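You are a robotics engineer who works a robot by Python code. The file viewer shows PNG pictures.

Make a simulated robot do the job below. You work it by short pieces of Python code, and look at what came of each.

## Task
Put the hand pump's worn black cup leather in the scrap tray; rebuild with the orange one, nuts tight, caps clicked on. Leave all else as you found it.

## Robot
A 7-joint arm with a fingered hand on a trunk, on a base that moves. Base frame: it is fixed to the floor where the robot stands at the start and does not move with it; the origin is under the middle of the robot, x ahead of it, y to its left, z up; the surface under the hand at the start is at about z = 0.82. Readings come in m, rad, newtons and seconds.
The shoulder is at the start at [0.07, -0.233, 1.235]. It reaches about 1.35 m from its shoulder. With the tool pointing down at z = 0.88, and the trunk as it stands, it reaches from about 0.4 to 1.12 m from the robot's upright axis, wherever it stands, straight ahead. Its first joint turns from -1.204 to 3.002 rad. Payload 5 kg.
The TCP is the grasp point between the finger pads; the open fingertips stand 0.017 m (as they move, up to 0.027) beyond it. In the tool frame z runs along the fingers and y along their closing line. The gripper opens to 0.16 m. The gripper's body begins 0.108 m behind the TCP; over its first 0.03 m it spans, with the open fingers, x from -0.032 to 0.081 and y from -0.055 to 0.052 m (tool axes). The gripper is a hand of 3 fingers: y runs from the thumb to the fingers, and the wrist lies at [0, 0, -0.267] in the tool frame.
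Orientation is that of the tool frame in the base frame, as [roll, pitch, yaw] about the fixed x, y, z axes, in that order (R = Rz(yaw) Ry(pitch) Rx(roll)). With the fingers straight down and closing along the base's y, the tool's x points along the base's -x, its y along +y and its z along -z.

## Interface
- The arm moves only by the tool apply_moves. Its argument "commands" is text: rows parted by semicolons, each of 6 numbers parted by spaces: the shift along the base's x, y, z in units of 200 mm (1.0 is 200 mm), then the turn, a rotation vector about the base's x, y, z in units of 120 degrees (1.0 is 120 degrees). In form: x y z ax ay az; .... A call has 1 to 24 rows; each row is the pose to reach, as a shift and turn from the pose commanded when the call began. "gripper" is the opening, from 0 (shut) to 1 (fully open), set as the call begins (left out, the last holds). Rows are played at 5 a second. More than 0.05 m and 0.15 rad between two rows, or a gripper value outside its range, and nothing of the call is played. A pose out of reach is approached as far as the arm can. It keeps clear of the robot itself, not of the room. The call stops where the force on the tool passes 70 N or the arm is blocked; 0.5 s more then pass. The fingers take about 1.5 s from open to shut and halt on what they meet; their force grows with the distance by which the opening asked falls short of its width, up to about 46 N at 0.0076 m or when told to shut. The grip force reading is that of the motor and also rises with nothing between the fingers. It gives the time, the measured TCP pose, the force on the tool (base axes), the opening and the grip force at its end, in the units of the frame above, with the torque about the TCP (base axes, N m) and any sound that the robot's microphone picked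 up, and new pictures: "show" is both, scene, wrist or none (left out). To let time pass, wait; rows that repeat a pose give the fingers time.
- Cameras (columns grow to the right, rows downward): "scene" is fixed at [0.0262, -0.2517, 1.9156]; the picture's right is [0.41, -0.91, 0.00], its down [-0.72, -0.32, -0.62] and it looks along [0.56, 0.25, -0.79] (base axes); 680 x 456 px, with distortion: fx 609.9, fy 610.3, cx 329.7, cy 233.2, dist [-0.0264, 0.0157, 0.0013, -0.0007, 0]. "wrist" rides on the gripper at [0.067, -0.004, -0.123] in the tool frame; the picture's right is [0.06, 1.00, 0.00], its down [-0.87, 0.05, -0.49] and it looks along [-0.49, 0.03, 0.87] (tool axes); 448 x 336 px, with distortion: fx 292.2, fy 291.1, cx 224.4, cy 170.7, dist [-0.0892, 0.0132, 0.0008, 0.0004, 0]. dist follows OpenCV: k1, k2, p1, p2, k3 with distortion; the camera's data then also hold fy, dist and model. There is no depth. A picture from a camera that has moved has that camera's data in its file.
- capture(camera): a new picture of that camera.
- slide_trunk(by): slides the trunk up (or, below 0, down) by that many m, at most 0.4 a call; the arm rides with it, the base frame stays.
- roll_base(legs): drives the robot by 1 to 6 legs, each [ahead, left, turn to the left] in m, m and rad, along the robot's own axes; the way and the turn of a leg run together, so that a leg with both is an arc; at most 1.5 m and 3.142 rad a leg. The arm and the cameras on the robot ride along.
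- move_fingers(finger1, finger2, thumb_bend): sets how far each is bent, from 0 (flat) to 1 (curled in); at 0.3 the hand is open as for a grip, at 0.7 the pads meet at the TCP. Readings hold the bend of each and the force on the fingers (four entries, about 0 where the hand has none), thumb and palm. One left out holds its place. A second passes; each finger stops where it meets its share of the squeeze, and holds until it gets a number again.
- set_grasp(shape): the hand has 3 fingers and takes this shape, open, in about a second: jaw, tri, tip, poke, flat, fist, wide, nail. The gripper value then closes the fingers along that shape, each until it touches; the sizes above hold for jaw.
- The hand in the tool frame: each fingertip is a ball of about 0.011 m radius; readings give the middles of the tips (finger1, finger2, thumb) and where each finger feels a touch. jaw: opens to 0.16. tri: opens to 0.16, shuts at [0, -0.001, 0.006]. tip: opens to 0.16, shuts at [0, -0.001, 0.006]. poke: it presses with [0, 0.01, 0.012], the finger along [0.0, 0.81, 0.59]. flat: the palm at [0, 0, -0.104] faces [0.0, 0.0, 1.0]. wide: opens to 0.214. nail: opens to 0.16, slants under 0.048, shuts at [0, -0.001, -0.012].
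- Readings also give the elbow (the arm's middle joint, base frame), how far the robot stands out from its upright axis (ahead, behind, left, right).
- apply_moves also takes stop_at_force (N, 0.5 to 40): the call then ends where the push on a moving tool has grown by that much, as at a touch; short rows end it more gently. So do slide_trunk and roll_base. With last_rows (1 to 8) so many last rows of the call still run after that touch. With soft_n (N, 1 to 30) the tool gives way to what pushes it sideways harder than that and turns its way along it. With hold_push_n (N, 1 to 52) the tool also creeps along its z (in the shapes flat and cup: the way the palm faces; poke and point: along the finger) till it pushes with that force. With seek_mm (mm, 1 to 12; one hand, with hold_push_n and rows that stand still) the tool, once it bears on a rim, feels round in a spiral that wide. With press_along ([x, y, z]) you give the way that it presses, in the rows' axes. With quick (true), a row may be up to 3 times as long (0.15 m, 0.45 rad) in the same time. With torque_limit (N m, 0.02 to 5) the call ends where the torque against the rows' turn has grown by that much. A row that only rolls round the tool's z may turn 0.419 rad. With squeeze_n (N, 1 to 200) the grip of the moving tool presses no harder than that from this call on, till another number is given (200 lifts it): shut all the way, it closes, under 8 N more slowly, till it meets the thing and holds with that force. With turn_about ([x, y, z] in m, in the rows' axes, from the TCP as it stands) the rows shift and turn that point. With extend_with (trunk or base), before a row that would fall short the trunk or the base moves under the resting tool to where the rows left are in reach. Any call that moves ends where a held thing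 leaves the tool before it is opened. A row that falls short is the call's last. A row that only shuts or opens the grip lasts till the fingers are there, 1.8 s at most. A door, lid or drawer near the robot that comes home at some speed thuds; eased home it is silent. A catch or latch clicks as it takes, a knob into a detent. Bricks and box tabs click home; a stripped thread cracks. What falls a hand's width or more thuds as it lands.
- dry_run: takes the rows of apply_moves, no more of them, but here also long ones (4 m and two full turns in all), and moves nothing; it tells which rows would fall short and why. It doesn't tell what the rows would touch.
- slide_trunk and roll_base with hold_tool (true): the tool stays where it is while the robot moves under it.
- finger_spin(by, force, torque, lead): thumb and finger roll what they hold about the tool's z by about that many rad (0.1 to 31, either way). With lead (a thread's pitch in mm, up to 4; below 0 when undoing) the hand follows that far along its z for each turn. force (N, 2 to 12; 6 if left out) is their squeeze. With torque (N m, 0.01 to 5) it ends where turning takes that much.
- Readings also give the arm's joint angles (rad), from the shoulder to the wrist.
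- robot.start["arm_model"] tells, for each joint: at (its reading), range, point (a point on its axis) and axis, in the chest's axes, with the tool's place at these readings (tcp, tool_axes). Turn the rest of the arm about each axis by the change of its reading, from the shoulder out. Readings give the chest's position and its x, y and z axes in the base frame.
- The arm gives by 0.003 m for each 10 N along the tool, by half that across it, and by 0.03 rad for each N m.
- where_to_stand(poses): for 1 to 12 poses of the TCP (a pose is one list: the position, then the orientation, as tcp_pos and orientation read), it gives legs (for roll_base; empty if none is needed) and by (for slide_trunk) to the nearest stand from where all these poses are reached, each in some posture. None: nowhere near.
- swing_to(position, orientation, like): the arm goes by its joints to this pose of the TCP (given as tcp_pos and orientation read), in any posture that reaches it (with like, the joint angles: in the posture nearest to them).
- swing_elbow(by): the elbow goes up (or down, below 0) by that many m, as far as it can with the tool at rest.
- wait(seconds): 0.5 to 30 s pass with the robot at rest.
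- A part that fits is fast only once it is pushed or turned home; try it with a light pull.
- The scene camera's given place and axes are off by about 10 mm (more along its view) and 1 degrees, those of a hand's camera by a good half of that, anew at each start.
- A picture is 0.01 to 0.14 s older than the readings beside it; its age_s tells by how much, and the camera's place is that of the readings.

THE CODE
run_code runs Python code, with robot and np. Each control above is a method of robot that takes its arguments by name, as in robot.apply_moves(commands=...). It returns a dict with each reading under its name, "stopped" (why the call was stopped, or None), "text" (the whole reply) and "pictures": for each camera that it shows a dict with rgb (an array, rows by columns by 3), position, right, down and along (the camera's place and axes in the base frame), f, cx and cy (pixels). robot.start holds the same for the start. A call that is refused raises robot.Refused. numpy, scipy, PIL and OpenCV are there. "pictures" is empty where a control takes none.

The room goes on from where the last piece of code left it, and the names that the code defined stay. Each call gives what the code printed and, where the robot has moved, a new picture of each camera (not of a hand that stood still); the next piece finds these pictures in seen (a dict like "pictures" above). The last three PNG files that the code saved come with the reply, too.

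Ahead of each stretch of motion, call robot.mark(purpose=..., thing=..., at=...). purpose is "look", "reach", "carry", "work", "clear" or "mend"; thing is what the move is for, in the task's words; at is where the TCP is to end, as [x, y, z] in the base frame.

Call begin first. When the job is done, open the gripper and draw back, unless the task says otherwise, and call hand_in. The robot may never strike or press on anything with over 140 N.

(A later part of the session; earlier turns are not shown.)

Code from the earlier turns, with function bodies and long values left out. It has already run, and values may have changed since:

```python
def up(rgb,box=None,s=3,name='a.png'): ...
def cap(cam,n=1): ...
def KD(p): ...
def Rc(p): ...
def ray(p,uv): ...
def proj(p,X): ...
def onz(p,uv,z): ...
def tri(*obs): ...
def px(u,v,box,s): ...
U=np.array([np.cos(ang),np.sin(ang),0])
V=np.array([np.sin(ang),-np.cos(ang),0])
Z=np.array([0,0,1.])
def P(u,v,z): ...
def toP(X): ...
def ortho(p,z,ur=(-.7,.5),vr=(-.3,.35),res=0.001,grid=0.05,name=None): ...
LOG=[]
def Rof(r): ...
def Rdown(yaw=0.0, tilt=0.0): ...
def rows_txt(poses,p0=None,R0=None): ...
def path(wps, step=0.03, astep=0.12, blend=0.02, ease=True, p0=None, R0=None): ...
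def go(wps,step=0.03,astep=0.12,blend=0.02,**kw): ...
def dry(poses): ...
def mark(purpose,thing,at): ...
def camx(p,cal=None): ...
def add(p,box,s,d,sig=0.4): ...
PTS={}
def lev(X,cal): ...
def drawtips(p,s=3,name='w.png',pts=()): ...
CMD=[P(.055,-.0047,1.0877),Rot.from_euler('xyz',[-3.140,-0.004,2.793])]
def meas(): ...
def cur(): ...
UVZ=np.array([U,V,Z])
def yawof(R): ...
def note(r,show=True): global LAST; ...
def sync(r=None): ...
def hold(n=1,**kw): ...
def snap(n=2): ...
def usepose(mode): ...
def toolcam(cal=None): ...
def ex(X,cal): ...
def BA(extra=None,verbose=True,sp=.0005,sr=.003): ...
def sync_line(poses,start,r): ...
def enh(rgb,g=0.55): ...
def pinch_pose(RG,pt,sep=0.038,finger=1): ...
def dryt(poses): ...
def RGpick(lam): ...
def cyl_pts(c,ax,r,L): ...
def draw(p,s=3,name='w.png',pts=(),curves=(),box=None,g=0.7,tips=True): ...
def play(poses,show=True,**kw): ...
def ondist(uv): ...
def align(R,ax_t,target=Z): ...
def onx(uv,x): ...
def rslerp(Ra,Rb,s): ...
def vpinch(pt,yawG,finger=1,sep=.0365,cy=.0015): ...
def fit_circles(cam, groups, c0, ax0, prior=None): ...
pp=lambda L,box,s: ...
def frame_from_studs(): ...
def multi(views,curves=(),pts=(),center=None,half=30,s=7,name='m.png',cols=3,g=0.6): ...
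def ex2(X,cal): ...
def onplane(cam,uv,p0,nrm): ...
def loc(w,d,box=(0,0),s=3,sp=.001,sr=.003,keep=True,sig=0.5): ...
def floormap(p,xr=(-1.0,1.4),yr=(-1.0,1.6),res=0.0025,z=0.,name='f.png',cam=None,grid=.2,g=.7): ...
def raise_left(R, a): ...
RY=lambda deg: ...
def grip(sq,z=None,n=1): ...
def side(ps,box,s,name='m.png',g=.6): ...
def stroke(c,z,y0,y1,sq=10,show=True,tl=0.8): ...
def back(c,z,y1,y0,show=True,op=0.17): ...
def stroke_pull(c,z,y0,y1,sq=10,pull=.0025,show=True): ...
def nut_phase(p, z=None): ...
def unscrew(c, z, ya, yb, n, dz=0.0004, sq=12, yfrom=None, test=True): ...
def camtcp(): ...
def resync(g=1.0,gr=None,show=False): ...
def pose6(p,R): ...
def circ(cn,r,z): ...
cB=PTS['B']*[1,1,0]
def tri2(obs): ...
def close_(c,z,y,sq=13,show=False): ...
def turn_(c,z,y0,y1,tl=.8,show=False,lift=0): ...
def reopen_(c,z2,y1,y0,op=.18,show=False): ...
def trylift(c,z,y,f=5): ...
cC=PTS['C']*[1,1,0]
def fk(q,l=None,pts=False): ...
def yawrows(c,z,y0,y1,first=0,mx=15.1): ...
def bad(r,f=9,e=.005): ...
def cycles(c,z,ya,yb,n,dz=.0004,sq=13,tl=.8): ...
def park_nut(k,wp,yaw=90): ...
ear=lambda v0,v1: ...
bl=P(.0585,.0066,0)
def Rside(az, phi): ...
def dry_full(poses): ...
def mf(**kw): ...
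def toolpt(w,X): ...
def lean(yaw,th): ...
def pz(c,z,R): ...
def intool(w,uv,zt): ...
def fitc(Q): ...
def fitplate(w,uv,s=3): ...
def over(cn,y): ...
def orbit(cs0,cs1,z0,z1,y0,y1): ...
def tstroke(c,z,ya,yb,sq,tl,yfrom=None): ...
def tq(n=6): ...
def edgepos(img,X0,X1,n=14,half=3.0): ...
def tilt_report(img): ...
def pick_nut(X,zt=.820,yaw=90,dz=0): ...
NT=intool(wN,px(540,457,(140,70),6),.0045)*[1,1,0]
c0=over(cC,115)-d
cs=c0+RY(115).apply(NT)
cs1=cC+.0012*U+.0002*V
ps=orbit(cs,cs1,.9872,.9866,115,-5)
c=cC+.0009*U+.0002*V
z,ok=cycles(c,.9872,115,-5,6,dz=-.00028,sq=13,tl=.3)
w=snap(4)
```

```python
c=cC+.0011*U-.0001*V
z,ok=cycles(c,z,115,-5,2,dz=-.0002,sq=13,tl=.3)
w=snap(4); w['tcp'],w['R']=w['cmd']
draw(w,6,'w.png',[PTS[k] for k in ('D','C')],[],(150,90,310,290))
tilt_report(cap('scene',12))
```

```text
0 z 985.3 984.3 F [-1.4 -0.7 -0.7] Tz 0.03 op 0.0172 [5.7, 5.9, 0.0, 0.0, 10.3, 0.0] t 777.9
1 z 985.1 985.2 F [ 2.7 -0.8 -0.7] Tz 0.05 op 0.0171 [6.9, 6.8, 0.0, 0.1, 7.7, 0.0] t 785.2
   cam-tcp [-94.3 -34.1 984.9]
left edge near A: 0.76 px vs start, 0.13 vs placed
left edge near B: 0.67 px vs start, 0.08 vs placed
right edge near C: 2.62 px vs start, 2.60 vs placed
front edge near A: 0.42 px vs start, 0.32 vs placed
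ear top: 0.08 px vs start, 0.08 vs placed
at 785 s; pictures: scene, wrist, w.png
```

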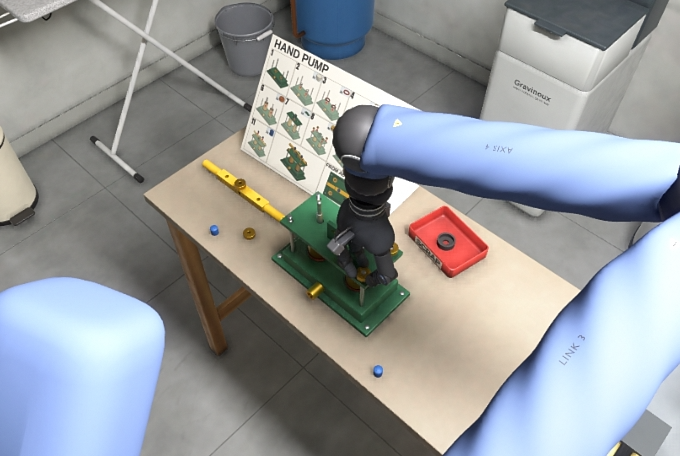

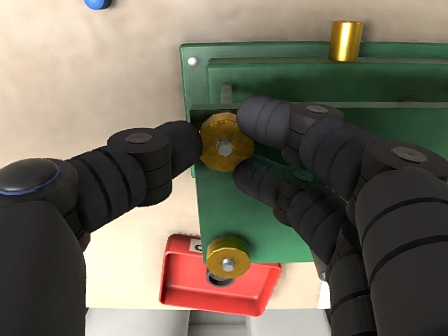

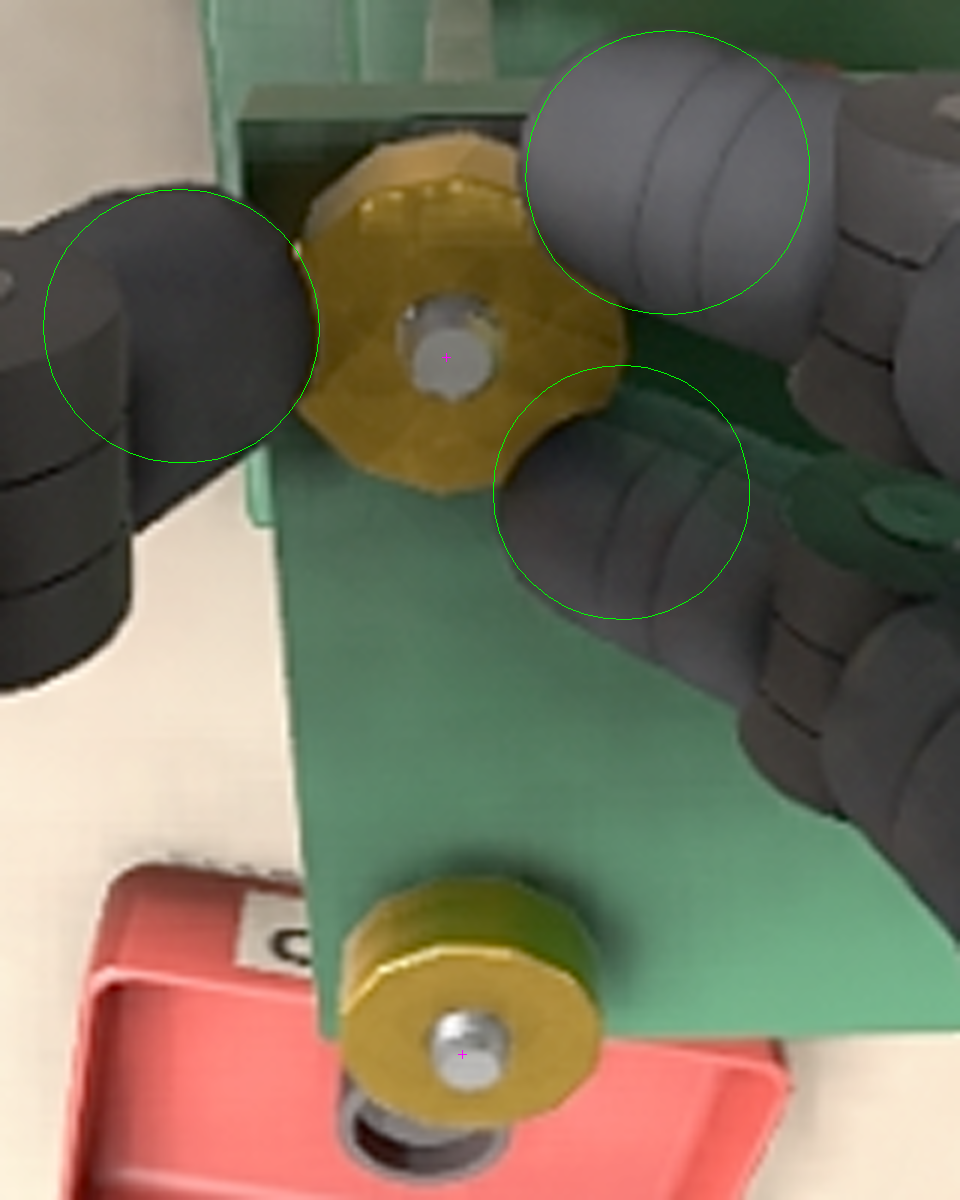

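```python
X=P(.228,-.050,0)
ps=path([(c+1.012*Z,RY(0)),(P(-.075,-.055,1.05),RY(40)),(P(.13,-.065,1.05),RY(90)),(P(.222,-.052,.99),RY(90)),(X+.864*Z,RY(90))],step=.034,astep=.14,blend=.025)
print(len(ps),dryt(ps[:24]))
mark('clear','nut',c+1.012*Z)
r=play([cur()],gripper=.2)
mark('reach','nut',X+.864*Z)
r=play(ps)
w=snap(4); w['tcp'],w['R']=w['cmd']
draw(w,4,'w.png',[X+.834*Z],[circ(X,.014,.834)],(100,40,350,240))
tilt_report(cap('scene',12))
```

```text
21 every row is in reach
t=786.4 P [-94.2 -34.1 985.5] cmd [-94.3 -33.7 985.1] yaw -5.1 dR [ 0.003 -0.002 -0.001] F [ 0.2 -0.3  0.2] T [-0.01 -0.01  0.01] op 0.0331 ff 0.1 [0.1, 0.0, 0.0, 0.1, 0.0, 0.1] | stop: None
    ['mean force: [0.2, 1.15, -0.33]', "joints allow a turn about the tool's z of: [0.873, -5.061]"]
t=791.0 P [229.1 -50.9 865.2] cmd [228. -50. 864.] yaw 90.1 dR [ 0.001 -0.004  0.002] F [ 0.5  0.9 -0.1] T [ 0.01 -0.01 -0.02] op 0.0326 ff 0.0 [0.1, 0.0, 0.0, 0.1, 0.0, 0.0] | stop: None
    ["joints allow a turn about the tool's z of: [2.793, -2.269]"]
   cam-tcp [228.6 -49.7 865.2]
left edge near A: 0.46 px vs start, -0.18 vs placed
left edge near B: 0.42 px vs start, -0.17 vs placed
right edge near C: 0.21 px vs start, 0.19 vs placed
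front edge near A: 0.17 px vs start, 0.07 vs placed
ear top: 0.33 px vs start, 0.33 vs placed
at 791 s; pictures: scene, wrist, w.png
```

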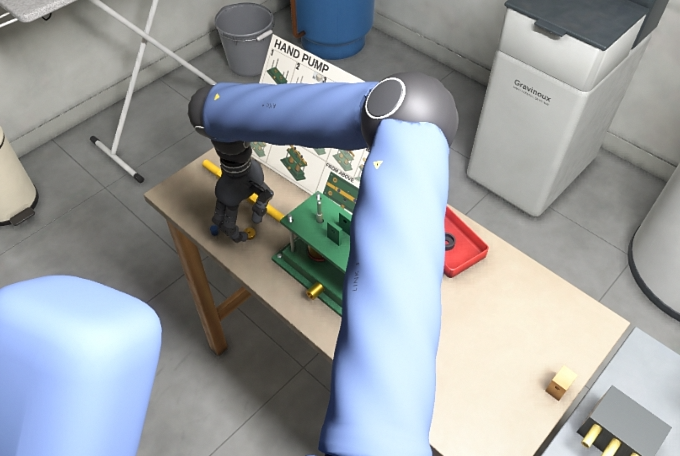

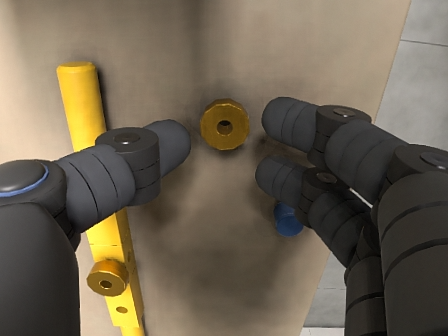

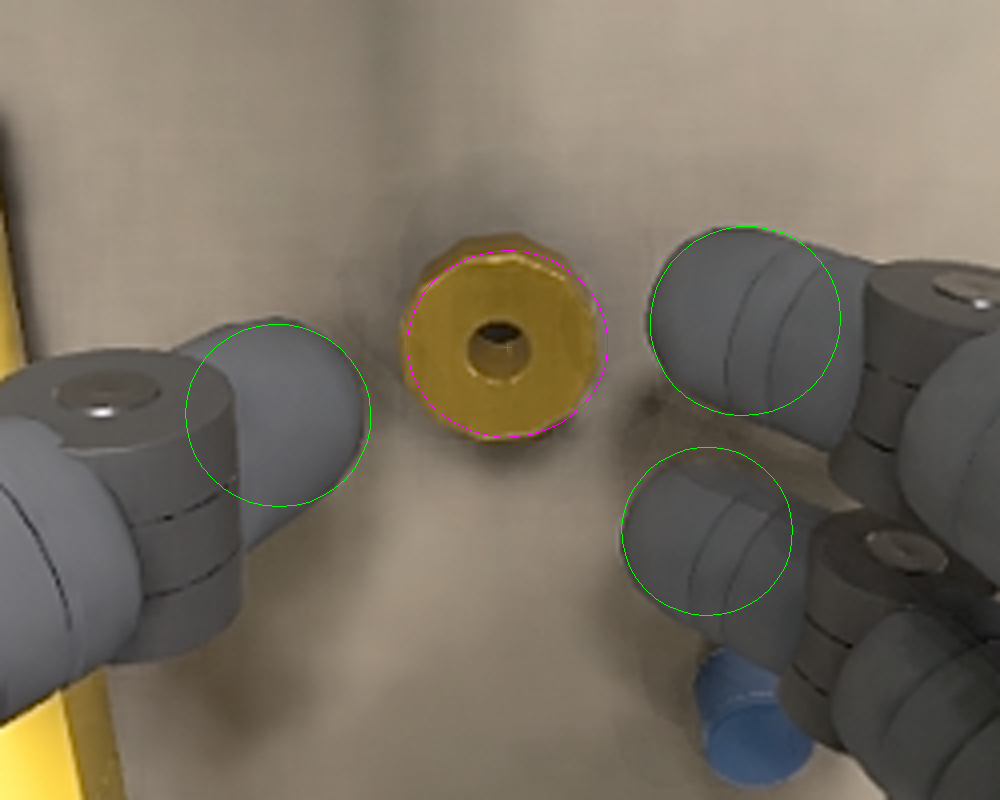

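```python
X=P(.2283,-.0483,0)
mark('reach','nut',X+.839*Z)
wN=pick_nut(X)
```

```text
t=792.3 P [228.9 -47.9 839.4] cmd [228.3 -48.3 839.2] yaw 90.1 dR [ 0.001 -0.003  0.002] F [-0.1  0.  -0.5] T [ 0.    0.   -0.05] op 0.0326 ff 0.0 [0.0, 0.1, 0.0, 0.1, 0.1, 0.0] | stop: None
    ["joints allow a turn about the tool's z of: [2.793, -2.269]"]
t=793.8 P [229.  -48.1 839.1] cmd [228.3 -48.3 839.2] yaw 90.1 dR [ 0.001 -0.003  0.002] F [ 0.6  0.6 -0.5] T [-0.02  0.01 -0.04] op 0.0167 ff 10.3 [4.0, 3.9, 0.1, 0.0, 7.8, 0.0] | stop: None
    ['mean force: [0.02, -0.05, 0.31]', 'touch: [[0.0087, 0.0125, 0.006], [-0.0086, 0.013, 0.0056], [0.0007, -0.0096, 0.0046]]', "joints allow a turn about the tool's z of: [2.793, -2.269]"]
t=795.0 P [228.8 -48.1 857.4] cmd [228.3 -48.3 857.2] yaw 90.2 dR [ 0.001 -0.003  0.004] F [-1.   0.2 -0.5] T [-0.01 -0.04 -0.02] op 0.0167 ff 9.6 [3.9, 3.8, 0.0, 0.1, 7.9, 0.0] | stop: None
    ['touch: [[0.0099, 0.0119, 0.006], [-0.0092, 0.0121, 0.0059], [-0.001, -0.0098, 0.005]]', "joints allow a turn about the tool's z of: [2.793, -2.269]"]
   cam-tcp [228.1 -48.1 858.6]
at 795 s; pictures: scene, wrist, w.png
```

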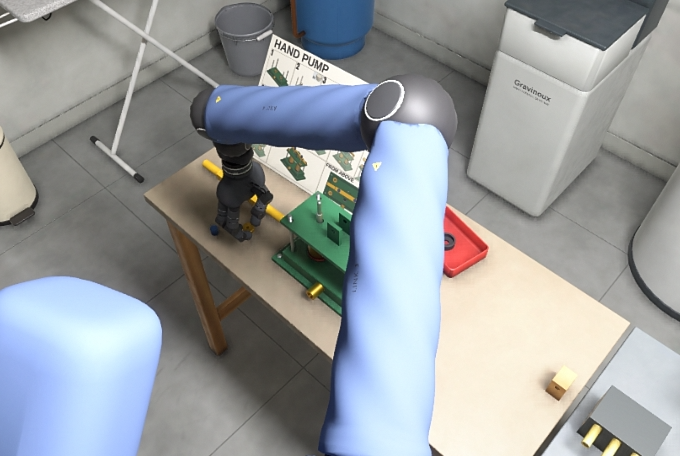

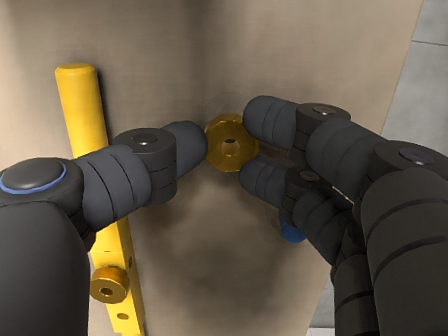

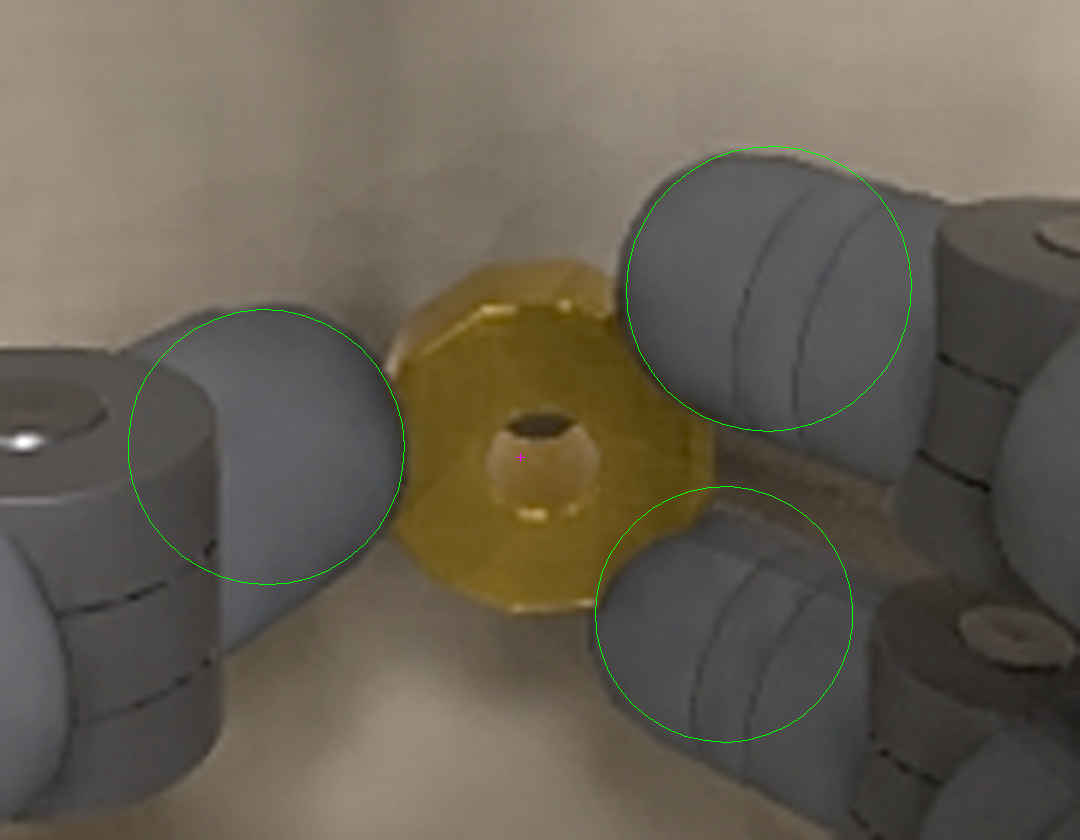

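```python
NT=intool(wN,px(542,464,(140,70),6),.0046)*[1,1,0]; print(NT)
c0=over(cB,100)
ps=path([(P(.222,-.04,.95),RY(92)),(P(.185,.0,1.015),RY(97)),(c0+.018*U+1.018*Z,RY(100)),(c0+1.008*Z,RY(100))],step=.028,blend=.02)
print(len(ps),dryt(ps))
mark('carry','nut',c0+.987*Z)
r=play(ps)
w=snap(4); w['tcp'],w['R']=w['cmd']
ks=['A','B','C','D','sNL','sNR','sFR','rodL']
draw(w,3,'w.png',[PTS[k] for k in ks],[])
print({k:((proj(camx(w),PTS[k])+.5)*3-.5).round() for k in ks})
```

```text
[-0.0003  0.0018  0.    ]
12 every row is in reach
t=797.9 P [ 100.8   48.2 1007.1] cmd [ 101.5   48.8 1008. ] yaw 100.1 dR [ 0.004 -0.004  0.003] F [ 0.9  0.5 -0.7] T [-0.02 -0.02 -0.02] op 0.0168 ff 9.5 [3.9, 4.0, 0.0, 0.0, 7.8, 0.1] | stop: None
    ['touch: [[0.0089, 0.0115, 0.0065], [-0.0083, 0.012, 0.0059], [0.0004, -0.0102, 0.0055]]', "joints allow a turn about the tool's z of: [2.967, -3.316]"]
   cam-tcp [ 101.9   49.  1007.2]
{'A': array([1090.,  488.]), 'B': array([690., 394.]), 'C': array([ 2754., -2223.]), 'D': array([ 1717., -3355.]), 'sNL': array([926., 370.]), 'sNR': array([1289., -564.]), 'sFR': array([ 864., -737.]), 'rodL': array([1100.,  293.])}
at 798 s; pictures: scene, wrist, w.png
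```

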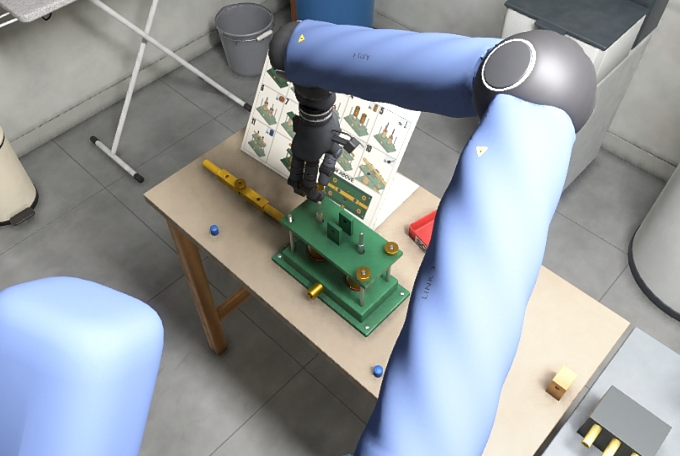

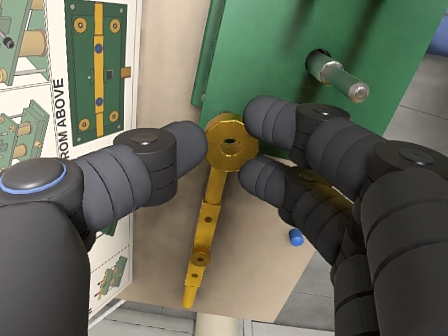

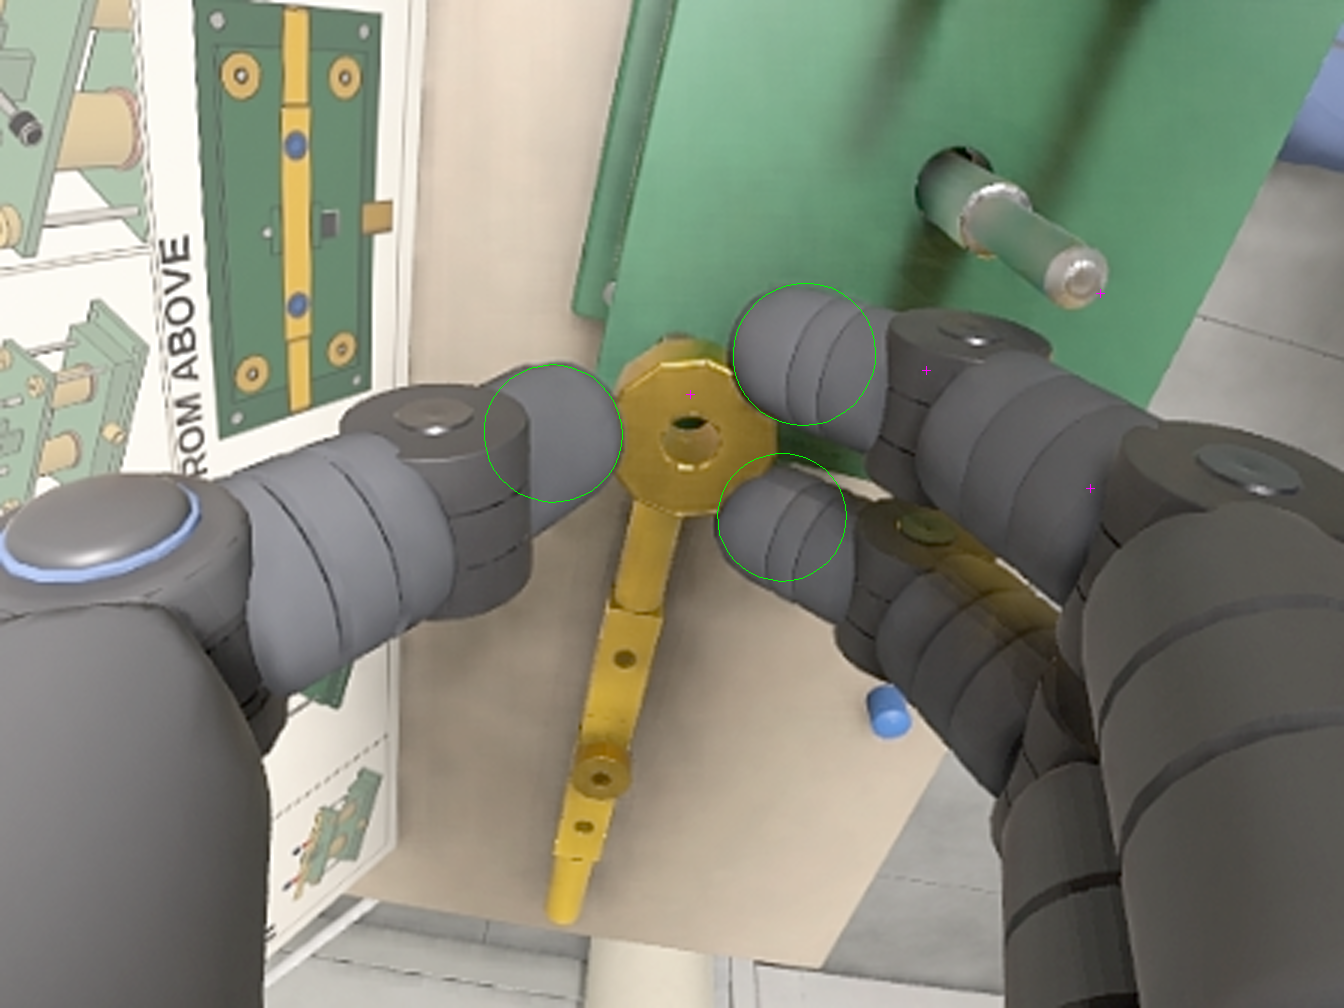

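```python
print({k:(toP(v)*1000).round(1) for k,v in PTS.items()})
sFL=P(toP(PTS['sNL'])[0],toP(PTS['sFR'])[1],toP(PTS['sNL'])[2])
draw(w,6,'w.png',[sFL,PTS['B']],[circ(cB,.0035,.967),circ(cB,.0045,.967),circ(bl,.0075,.967),circ(bl,.006,.9914),circ(bl,.004,1.024)],(180,30,380,190),tips=False)
s=cap('scene',10)
multi([s],curves=[circ(cB,.0035,.967),circ(cB,.0035,.9835),circ(cB,.014,1.008-.0186)],center=cB+.99*Z,half=25,s=16,name='m.png',cols=1)
```

```text
{'A': array([101.4, -33.6, 983.5]), 'B': array([101.5,  47. , 983.5]), 'C': array([-95.4, -33.6, 983.5]), 'D': array([-95.7,  46.7, 983.5]), 'capL': array([  58. ,    6.3, 1029.7]), 'capR': array([ -52.2,    6.4, 1030.1]), 'cup': array([-220.5,   20.1,  836.8]), 'eL': array([  18.5,  -13.6, 1015. ]), 'eR': array([ -12.7,  -13.3, 1015.6]), 'lFL': array([  83.2,   17.2, 1013. ]), 'lFR': array([ -77.3,   18. , 1010.9]), 'lNL': array([  83.2,   -5.5, 1011.3]), 'lNR': array([ -77.4,   -4.3, 1010.2]), 'pNL': array([118.4, -48.6, 967.1]), 'pNR': array([-112.2,  -48.2,  967.1]), 'sNL': array([132. , -49.4, 835. ]), 'sNR': array([-125.9,  -49.1,  834.9]), 'rodL': array([  58.6,    5.8, 1025.8]), 'sFR': array([-125.9,   61.7,  834.4])}
(292, 166)
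at 798 s; pictures: w.png, m.png
```

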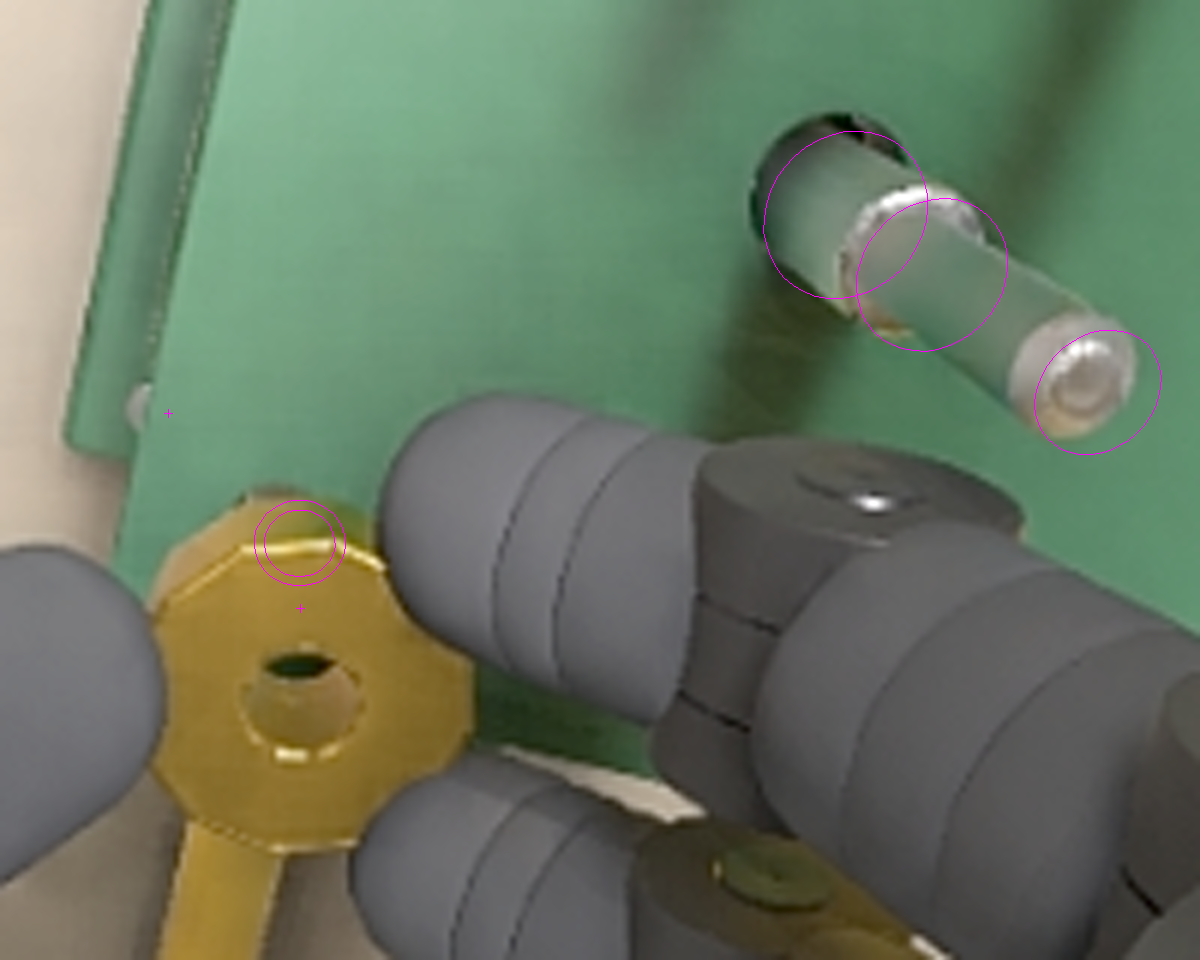

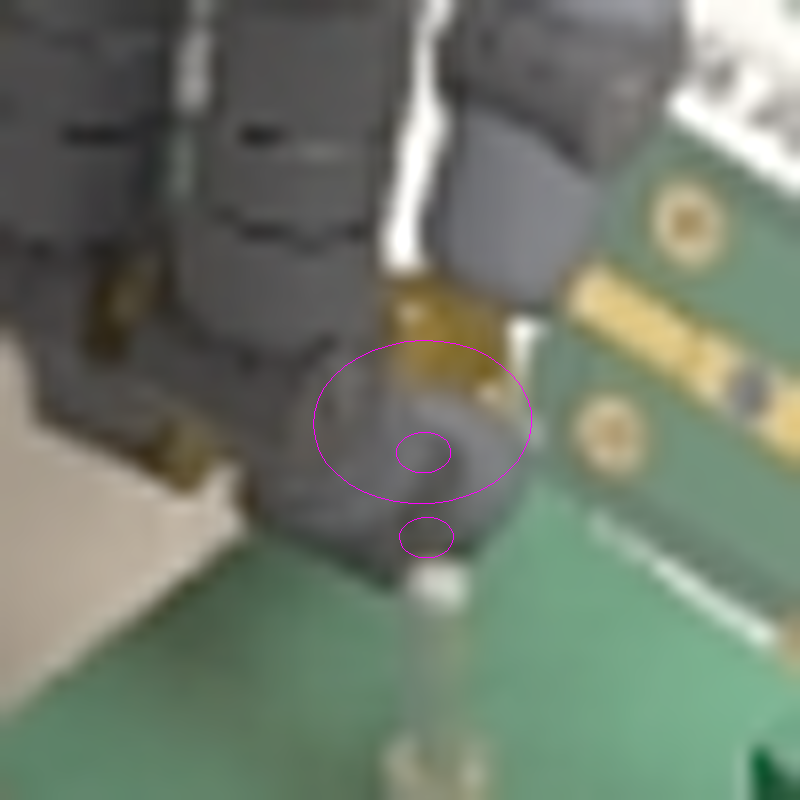

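```python
PTS['hL']=bl*[1,1,0]-.0007*U+.967*Z; PTS['hB']=cB*[1,1,0]-.0007*U+.967*Z; PTS['sFL']=sFL
d=loc(w,{'hL':(831,197),'hB':(281,530),'sFL':(152,408)},box=(180,30),s=6,keep=False,sp=.0015,sr=.004,sig=.6)
# where the nut's bottom is now
nb=w['tcp']+w['R'].apply(NT+[0,0,.0186]); print(toP(nb)*1000, toP(cB)*1000)
dd=(nb-cB)*[1,1,0]; c0=CMD[0]*[1,1,0]-dd; print(toP(c0)*1000)
assert np.linalg.norm(dd)<.003
mark('carry','nut',c0+.987*Z)
r=play([(c0+z*Z,RY(100)) for z in (1.006,1.001,.997,.994,.991,.989,.987,.985)],stop_at_force=2.5)
w=snap(4); w['tcp'],w['R']=w['cmd']
draw(w,6,'w.png',[PTS['B']],[],(160,80,320,210))
```

```text
loc d [ 0.5 -2.  -0.6] [ 0.0028 -0.0003  0.0001] res px [-0.1  0.1  0.1 -0.1  0.4  0. ]
[101.9945  44.9393 988.7994] [101.4844  46.9878   0.    ]
[101.0134  50.8651   0.    ]
t=799.1 P [ 101.5   49.9 1002.1] cmd [ 101.    50.9 1002.1] yaw 100.1 dR [ 0.006 -0.004  0.003] F [ 0.7 -0.1  0.3] T [ 0.03 -0.02  0.02] op 0.0167 ff 9.9 [4.7, 4.8, 0.0, 0.0, 8.0, 0.0] | stop: stopped in row 4: the force on the tool changed by as much as was asked; the commanded pose now lies on the row's line, as far along as the tool got
    ['touch: [[0.0086, 0.012, 0.0059], [-0.0095, 0.0118, 0.0069], [0.0001, -0.0099, 0.0056]]', "joints allow a turn about the tool's z of: [2.967, -3.316]", "stopped in row 4: the force on the tool changed by as much as was asked; the commanded pose now lies on the row's line, as far along as the tool got"]
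   cam-tcp [ 101.    51.1 1002.7]
at 799 s; pictures: scene, wrist, w.png
```

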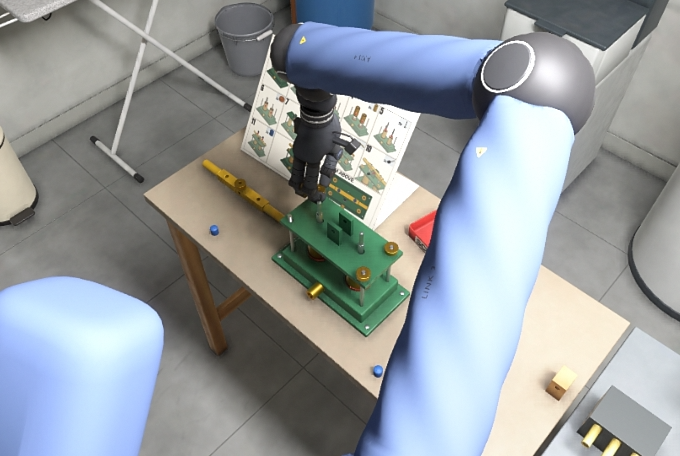

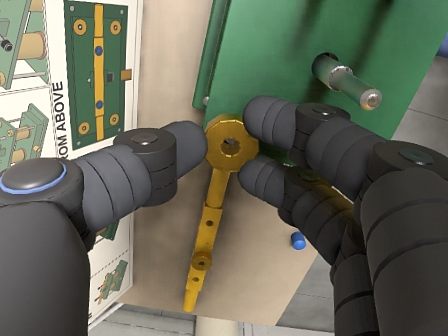

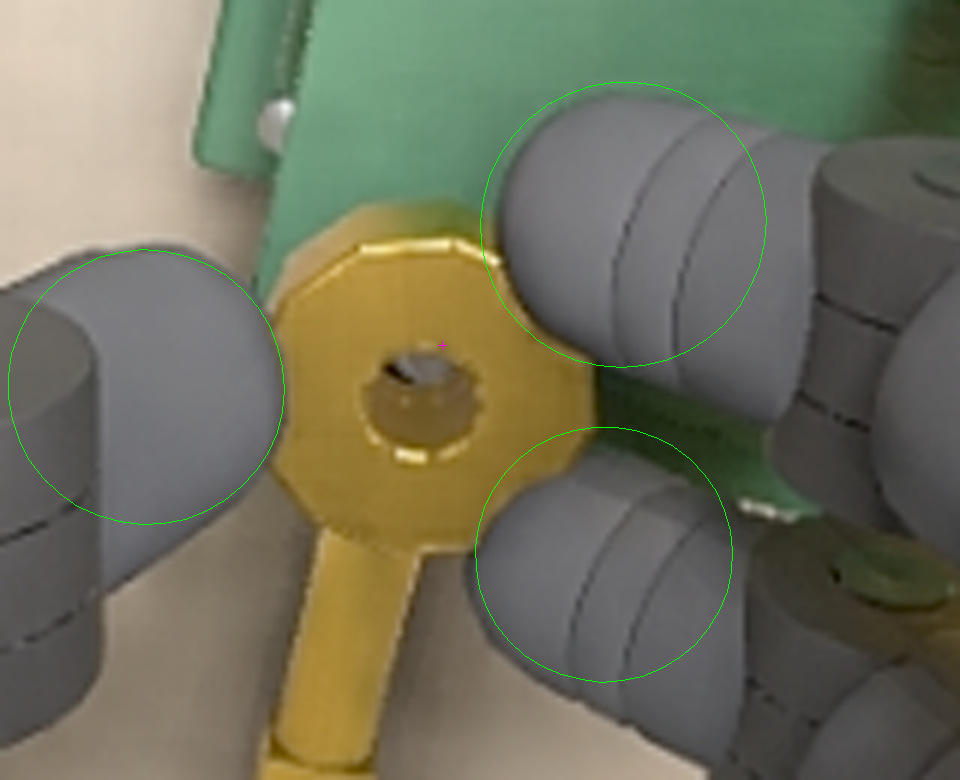

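```python
c0=c0+RY(100).apply([0,.0014,0]); print(toP(c0)*1000)
r=play([(c0+z*Z,RY(100)) for z in (1.0025,1.000,.997,.994,.991,.989,.987,.985)],stop_at_force=2.8)
w=snap(4); w['tcp'],w['R']=w['cmd']
draw(w,6,'w.png',[PTS['B']],[],(160,80,320,210))
```

```text
[100.7702  49.4864   0.    ]
t=801.1 P [100.6  48.9 987.8] cmd [100.8  49.5 987.8] yaw 100.1 dR [ 0.004 -0.004  0.003] F [ 2.2  0.6 -1.2] T [-0.02  0.04 -0.01] op 0.0167 ff 10.0 [4.4, 4.9, 0.0, 0.1, 8.3, 0.0] | stop: stopped in row 8: the force on the tool changed by as much as was asked; the commanded pose now lies on the row's line, as far along as the tool got
    ['touch: [[0.0092, 0.0114, 0.0056], [-0.0089, 0.0122, 0.0054], [0.0003, -0.0105, 0.0049]]', "joints allow a turn about the tool's z of: [2.967, -3.316]", "stopped in row 8: the force on the tool changed by as much as was asked; the commanded pose now lies on the row's line, as far along as the tool got"]
   cam-tcp [102.5  48.9 990.2]
at 801 s; pictures: scene, wrist, w.png
```

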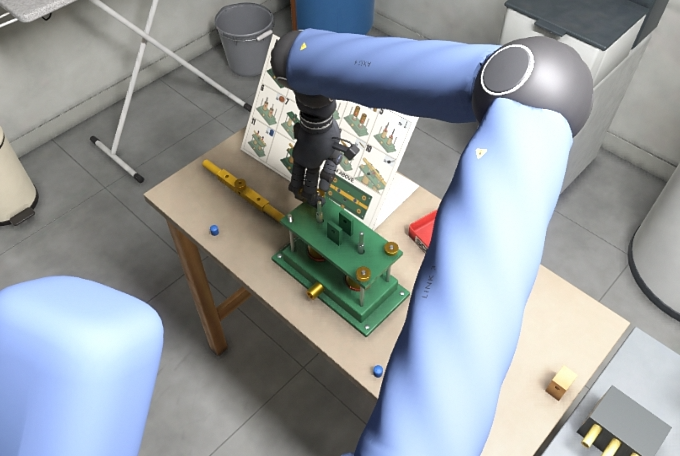

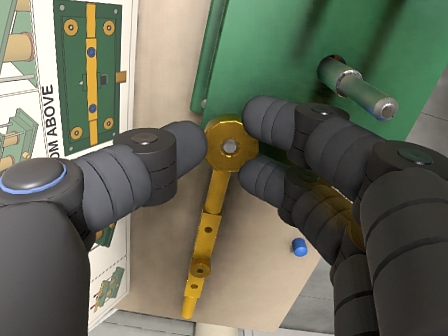

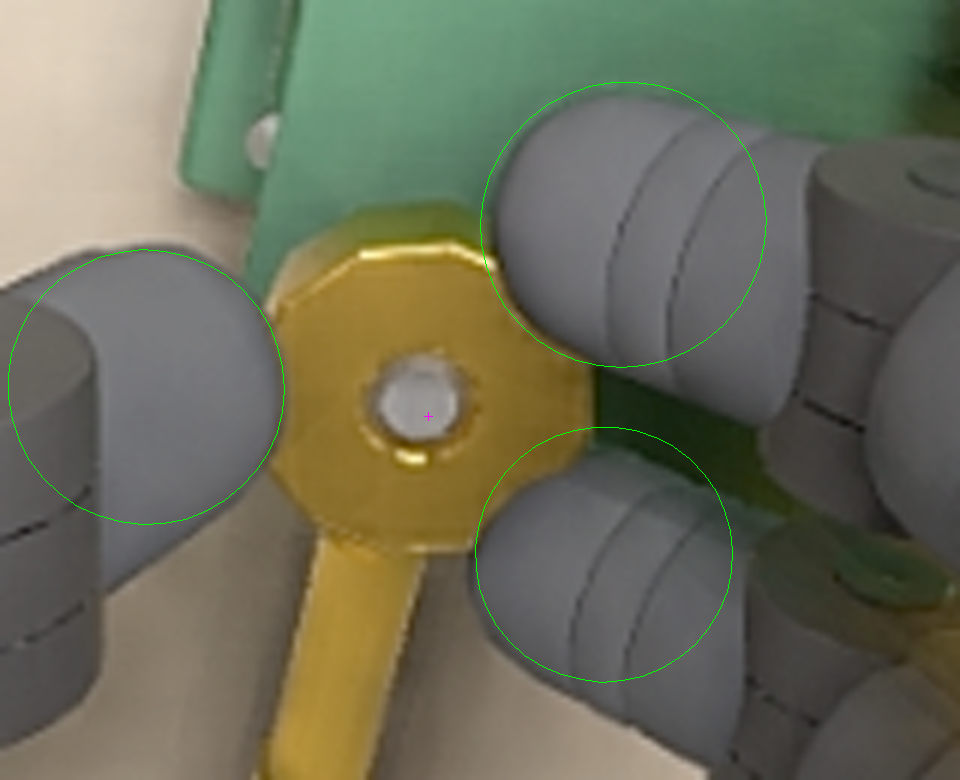

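```python
cs=c0+RY(100).apply(NT)+.0004*U; cs1=cB+.0003*U+.0003*V
print(toP(cs)*1000,toP(cs1)*1000)
ps=orbit(cs,cs1,.9868,.9863,100,-20)
print(dryt(ps))
mark('work','nut',cB+.9855*Z)
r=play(ps,torque_limit=.5)
w0=snap(2)
if not bad(r):
    c=cs1
    z,ok=cycles(c,.9871,100,-20,3,dz=-.00028,sq=13,tl=.3)
w=snap(4); w['tcp'],w['R']=w['cmd']
multi([w0,w],center=cB+.98*Z,half=50,s=6,cols=2)
```

```text
[101.1311  47.6576   0.    ] [101.7844  47.2878   0.    ]
every row is in reach
t=804.5 P [ 99.7  45.8 987.3] cmd [100.2  46.4 986.3] yaw -20.2 dR [ 0.007 -0.001 -0.004] F [-3.1  0.7  0.8] T [ 0.    0.   -0.04] op 0.0168 ff 9.9 [4.7, 4.9, 0.1, 0.0, 9.7, 0.1] | stop: None
    ['touch: [[0.0086, 0.0111, 0.0055], [-0.0104, 0.0115, 0.0056], [-0.0008, -0.0106, 0.0046]]', "joints allow a turn about the tool's z of: [0.873, -5.411]"]
   cam-tcp [ 99.6  47.  989.6]
0 z 986.8 987.1 F [ 0.8 -2.1  0. ] Tz 0.03 op 0.0172 [6.1, 5.7, 0.0, 0.0, 8.1, 0.1] t 811.6
1 z 986.5 987.9 F [-0.3 -1.4  0. ] Tz 0.06 op 0.0164 [7.1, 6.3, 0.1, 0.1, 8.8, 0.1] t 818.8
2 z 986.3 986.0 F [-2.7 -1.2  0.2] Tz 0.01 op 0.0166 [5.7, 6.4, 0.1, 0.1, 12.3, 0.1] t 826.1
   cam-tcp [101.   47.5 988.8]
(180, 95) (175, 94)
at 826 s; pictures: scene, wrist, m.png
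```

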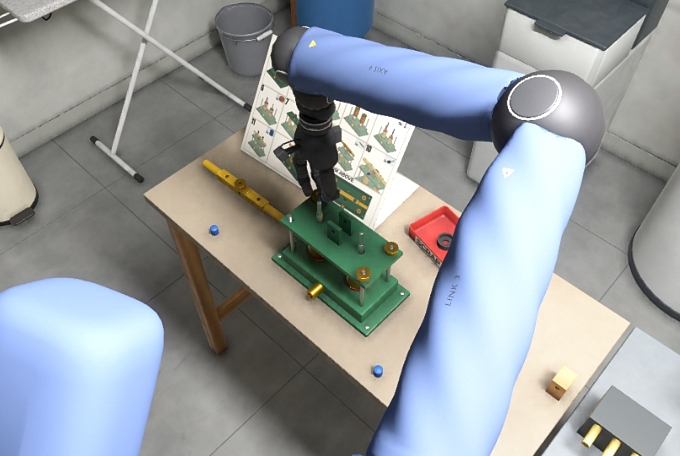

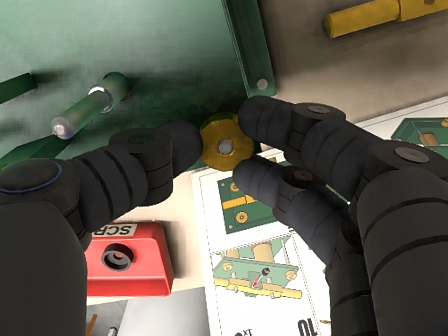

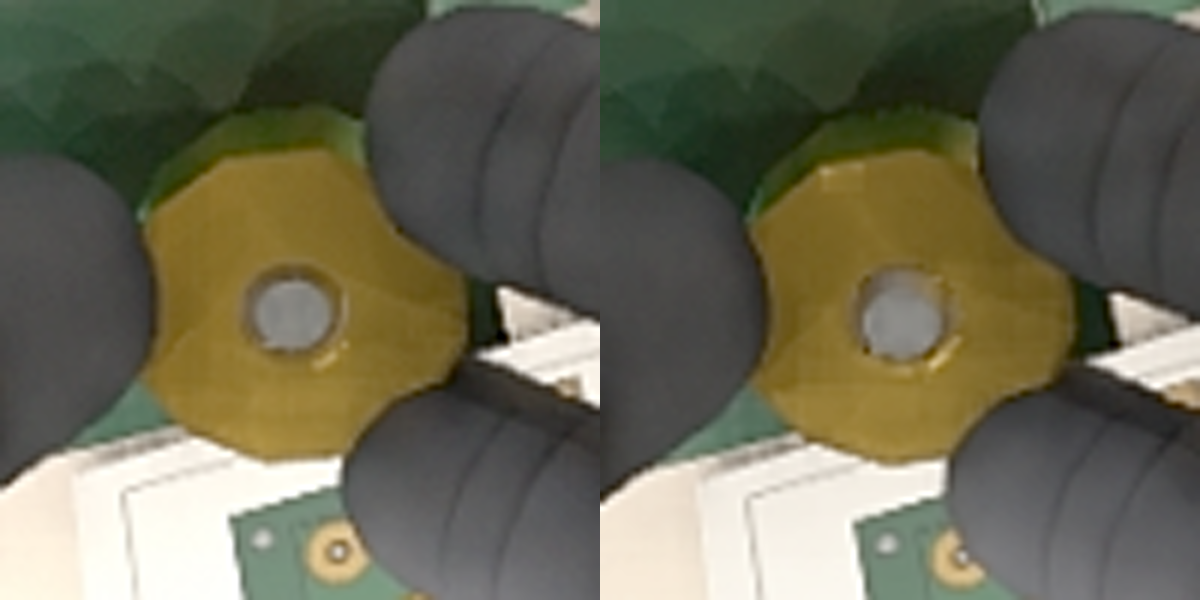

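```python
c=cs1-.0001*U-.0002*V
z,ok=cycles(c,z,100,-20,5,dz=-.0003,sq=13,tl=.3)
w=snap(4); w['tcp'],w['R']=w['cmd']
multi([w0,w],center=cB+.98*Z,half=50,s=6,cols=2)
tilt_report(cap('scene',12))
```

```text
0 z 986.0 987.1 F [ 1.3 -0.6 -0.5] Tz 0.02 op 0.0169 [7.0, 7.7, 0.0, 0.0, 11.0, 0.1] t 833.2
1 z 985.7 985.3 F [0.5 1.4 1.3] Tz 0.03 op 0.0174 [7.3, 6.1, 0.0, 0.1, 9.7, 0.0] t 840.3
2 z 985.4 985.4 F [1.4 0.  0.5] Tz -0.01 op 0.0165 [4.9, 5.6, 0.0, 0.0, 6.9, 0.0] t 847.7
3 z 985.1 985.4 F [-2.1 -2.1  0.2] Tz 0.06 op 0.018 [6.9, 5.0, 0.0, 0.1, 10.2, 0.1] t 854.9
4 z 984.8 984.9 F [ 0.7 -0.8  0.1] Tz 0.04 op 0.0183 [5.4, 4.1, 0.1, 0.1, 7.0, 0.2] t 862.2
   cam-tcp [101.8  47.1 987.1]
(180, 95) (175, 95) 
left edge near A: 0.59 px vs start, -0.04 vs placed
left edge near B: 1.83 px vs start, 1.24 vs placed
right edge near C: 0.80 px vs start, 0.79 vs placed
front edge near A: 0.14 px vs start, 0.04 vs placed
ear top: -0.56 px vs start, -0.56 vs placed
at 862 s; pictures: scene, wrist, m.png
```

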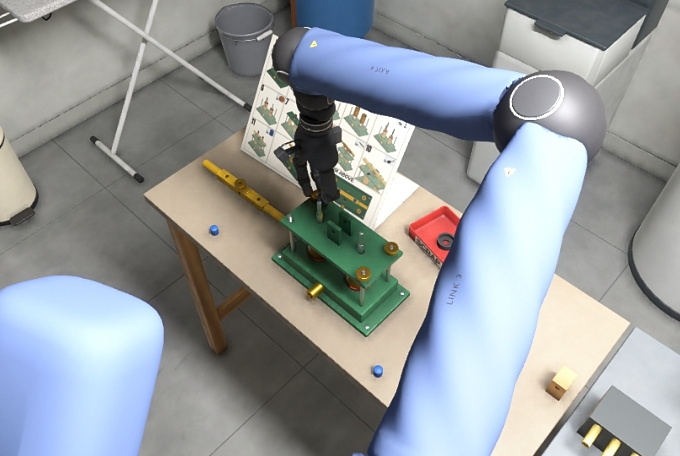

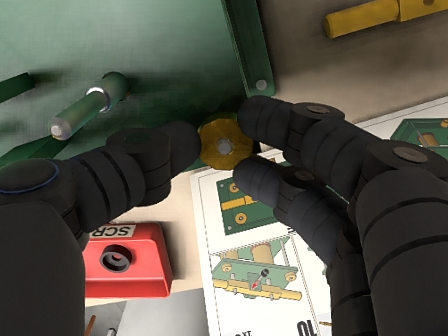

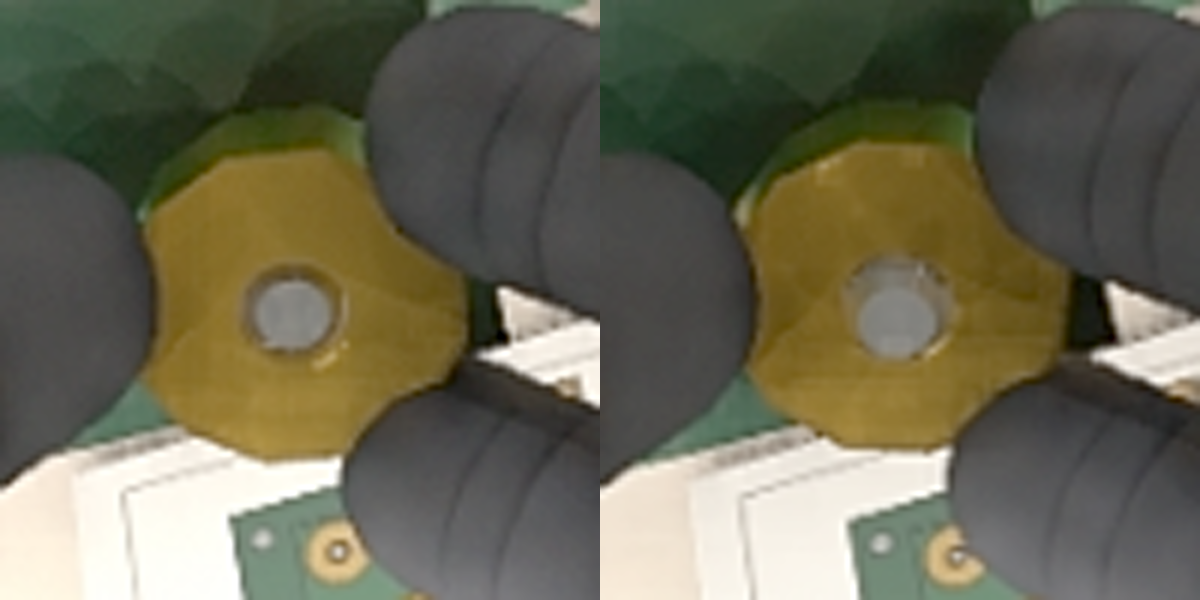

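```python
r,ws=tstroke(c,.9846,100,-20,22,.3)
multi(list(ws),center=cB+.98*Z,half=50,s=6,cols=2)
tilt_report(cap('scene',12))
```

```text
cam-tcp [101.6  46.9 986.9]
z 991.1 yaw -20.0 F [ 0.4 -1.1 12.2] Tz 0.08 op 0.0153 [5.6, 5.0, 0.0, 0.0, 8.9, 0.0] [8.5, 7.5, 0.1, 0.0, 27.3, 0.0] [[0.0097, 0.0079, 0.0132], [-0.0103, 0.0083, 0.0146], [0.0021, -0.0144, 0.0125]] t 869.7 None []
   cam-tcp [102.8  47.9 991.2]
(176, 96) (175, 91) 
left edge near A: 0.74 px vs start, 0.11 vs placed
left edge near B: 1.87 px vs start, 1.28 vs placed
right edge near C: 0.86 px vs start, 0.84 vs placed
front edge near A: 0.19 px vs start, 0.09 vs placed
ear top: -0.51 px vs start, -0.51 vs placed
at 870 s; pictures: scene, wrist, m.png
```

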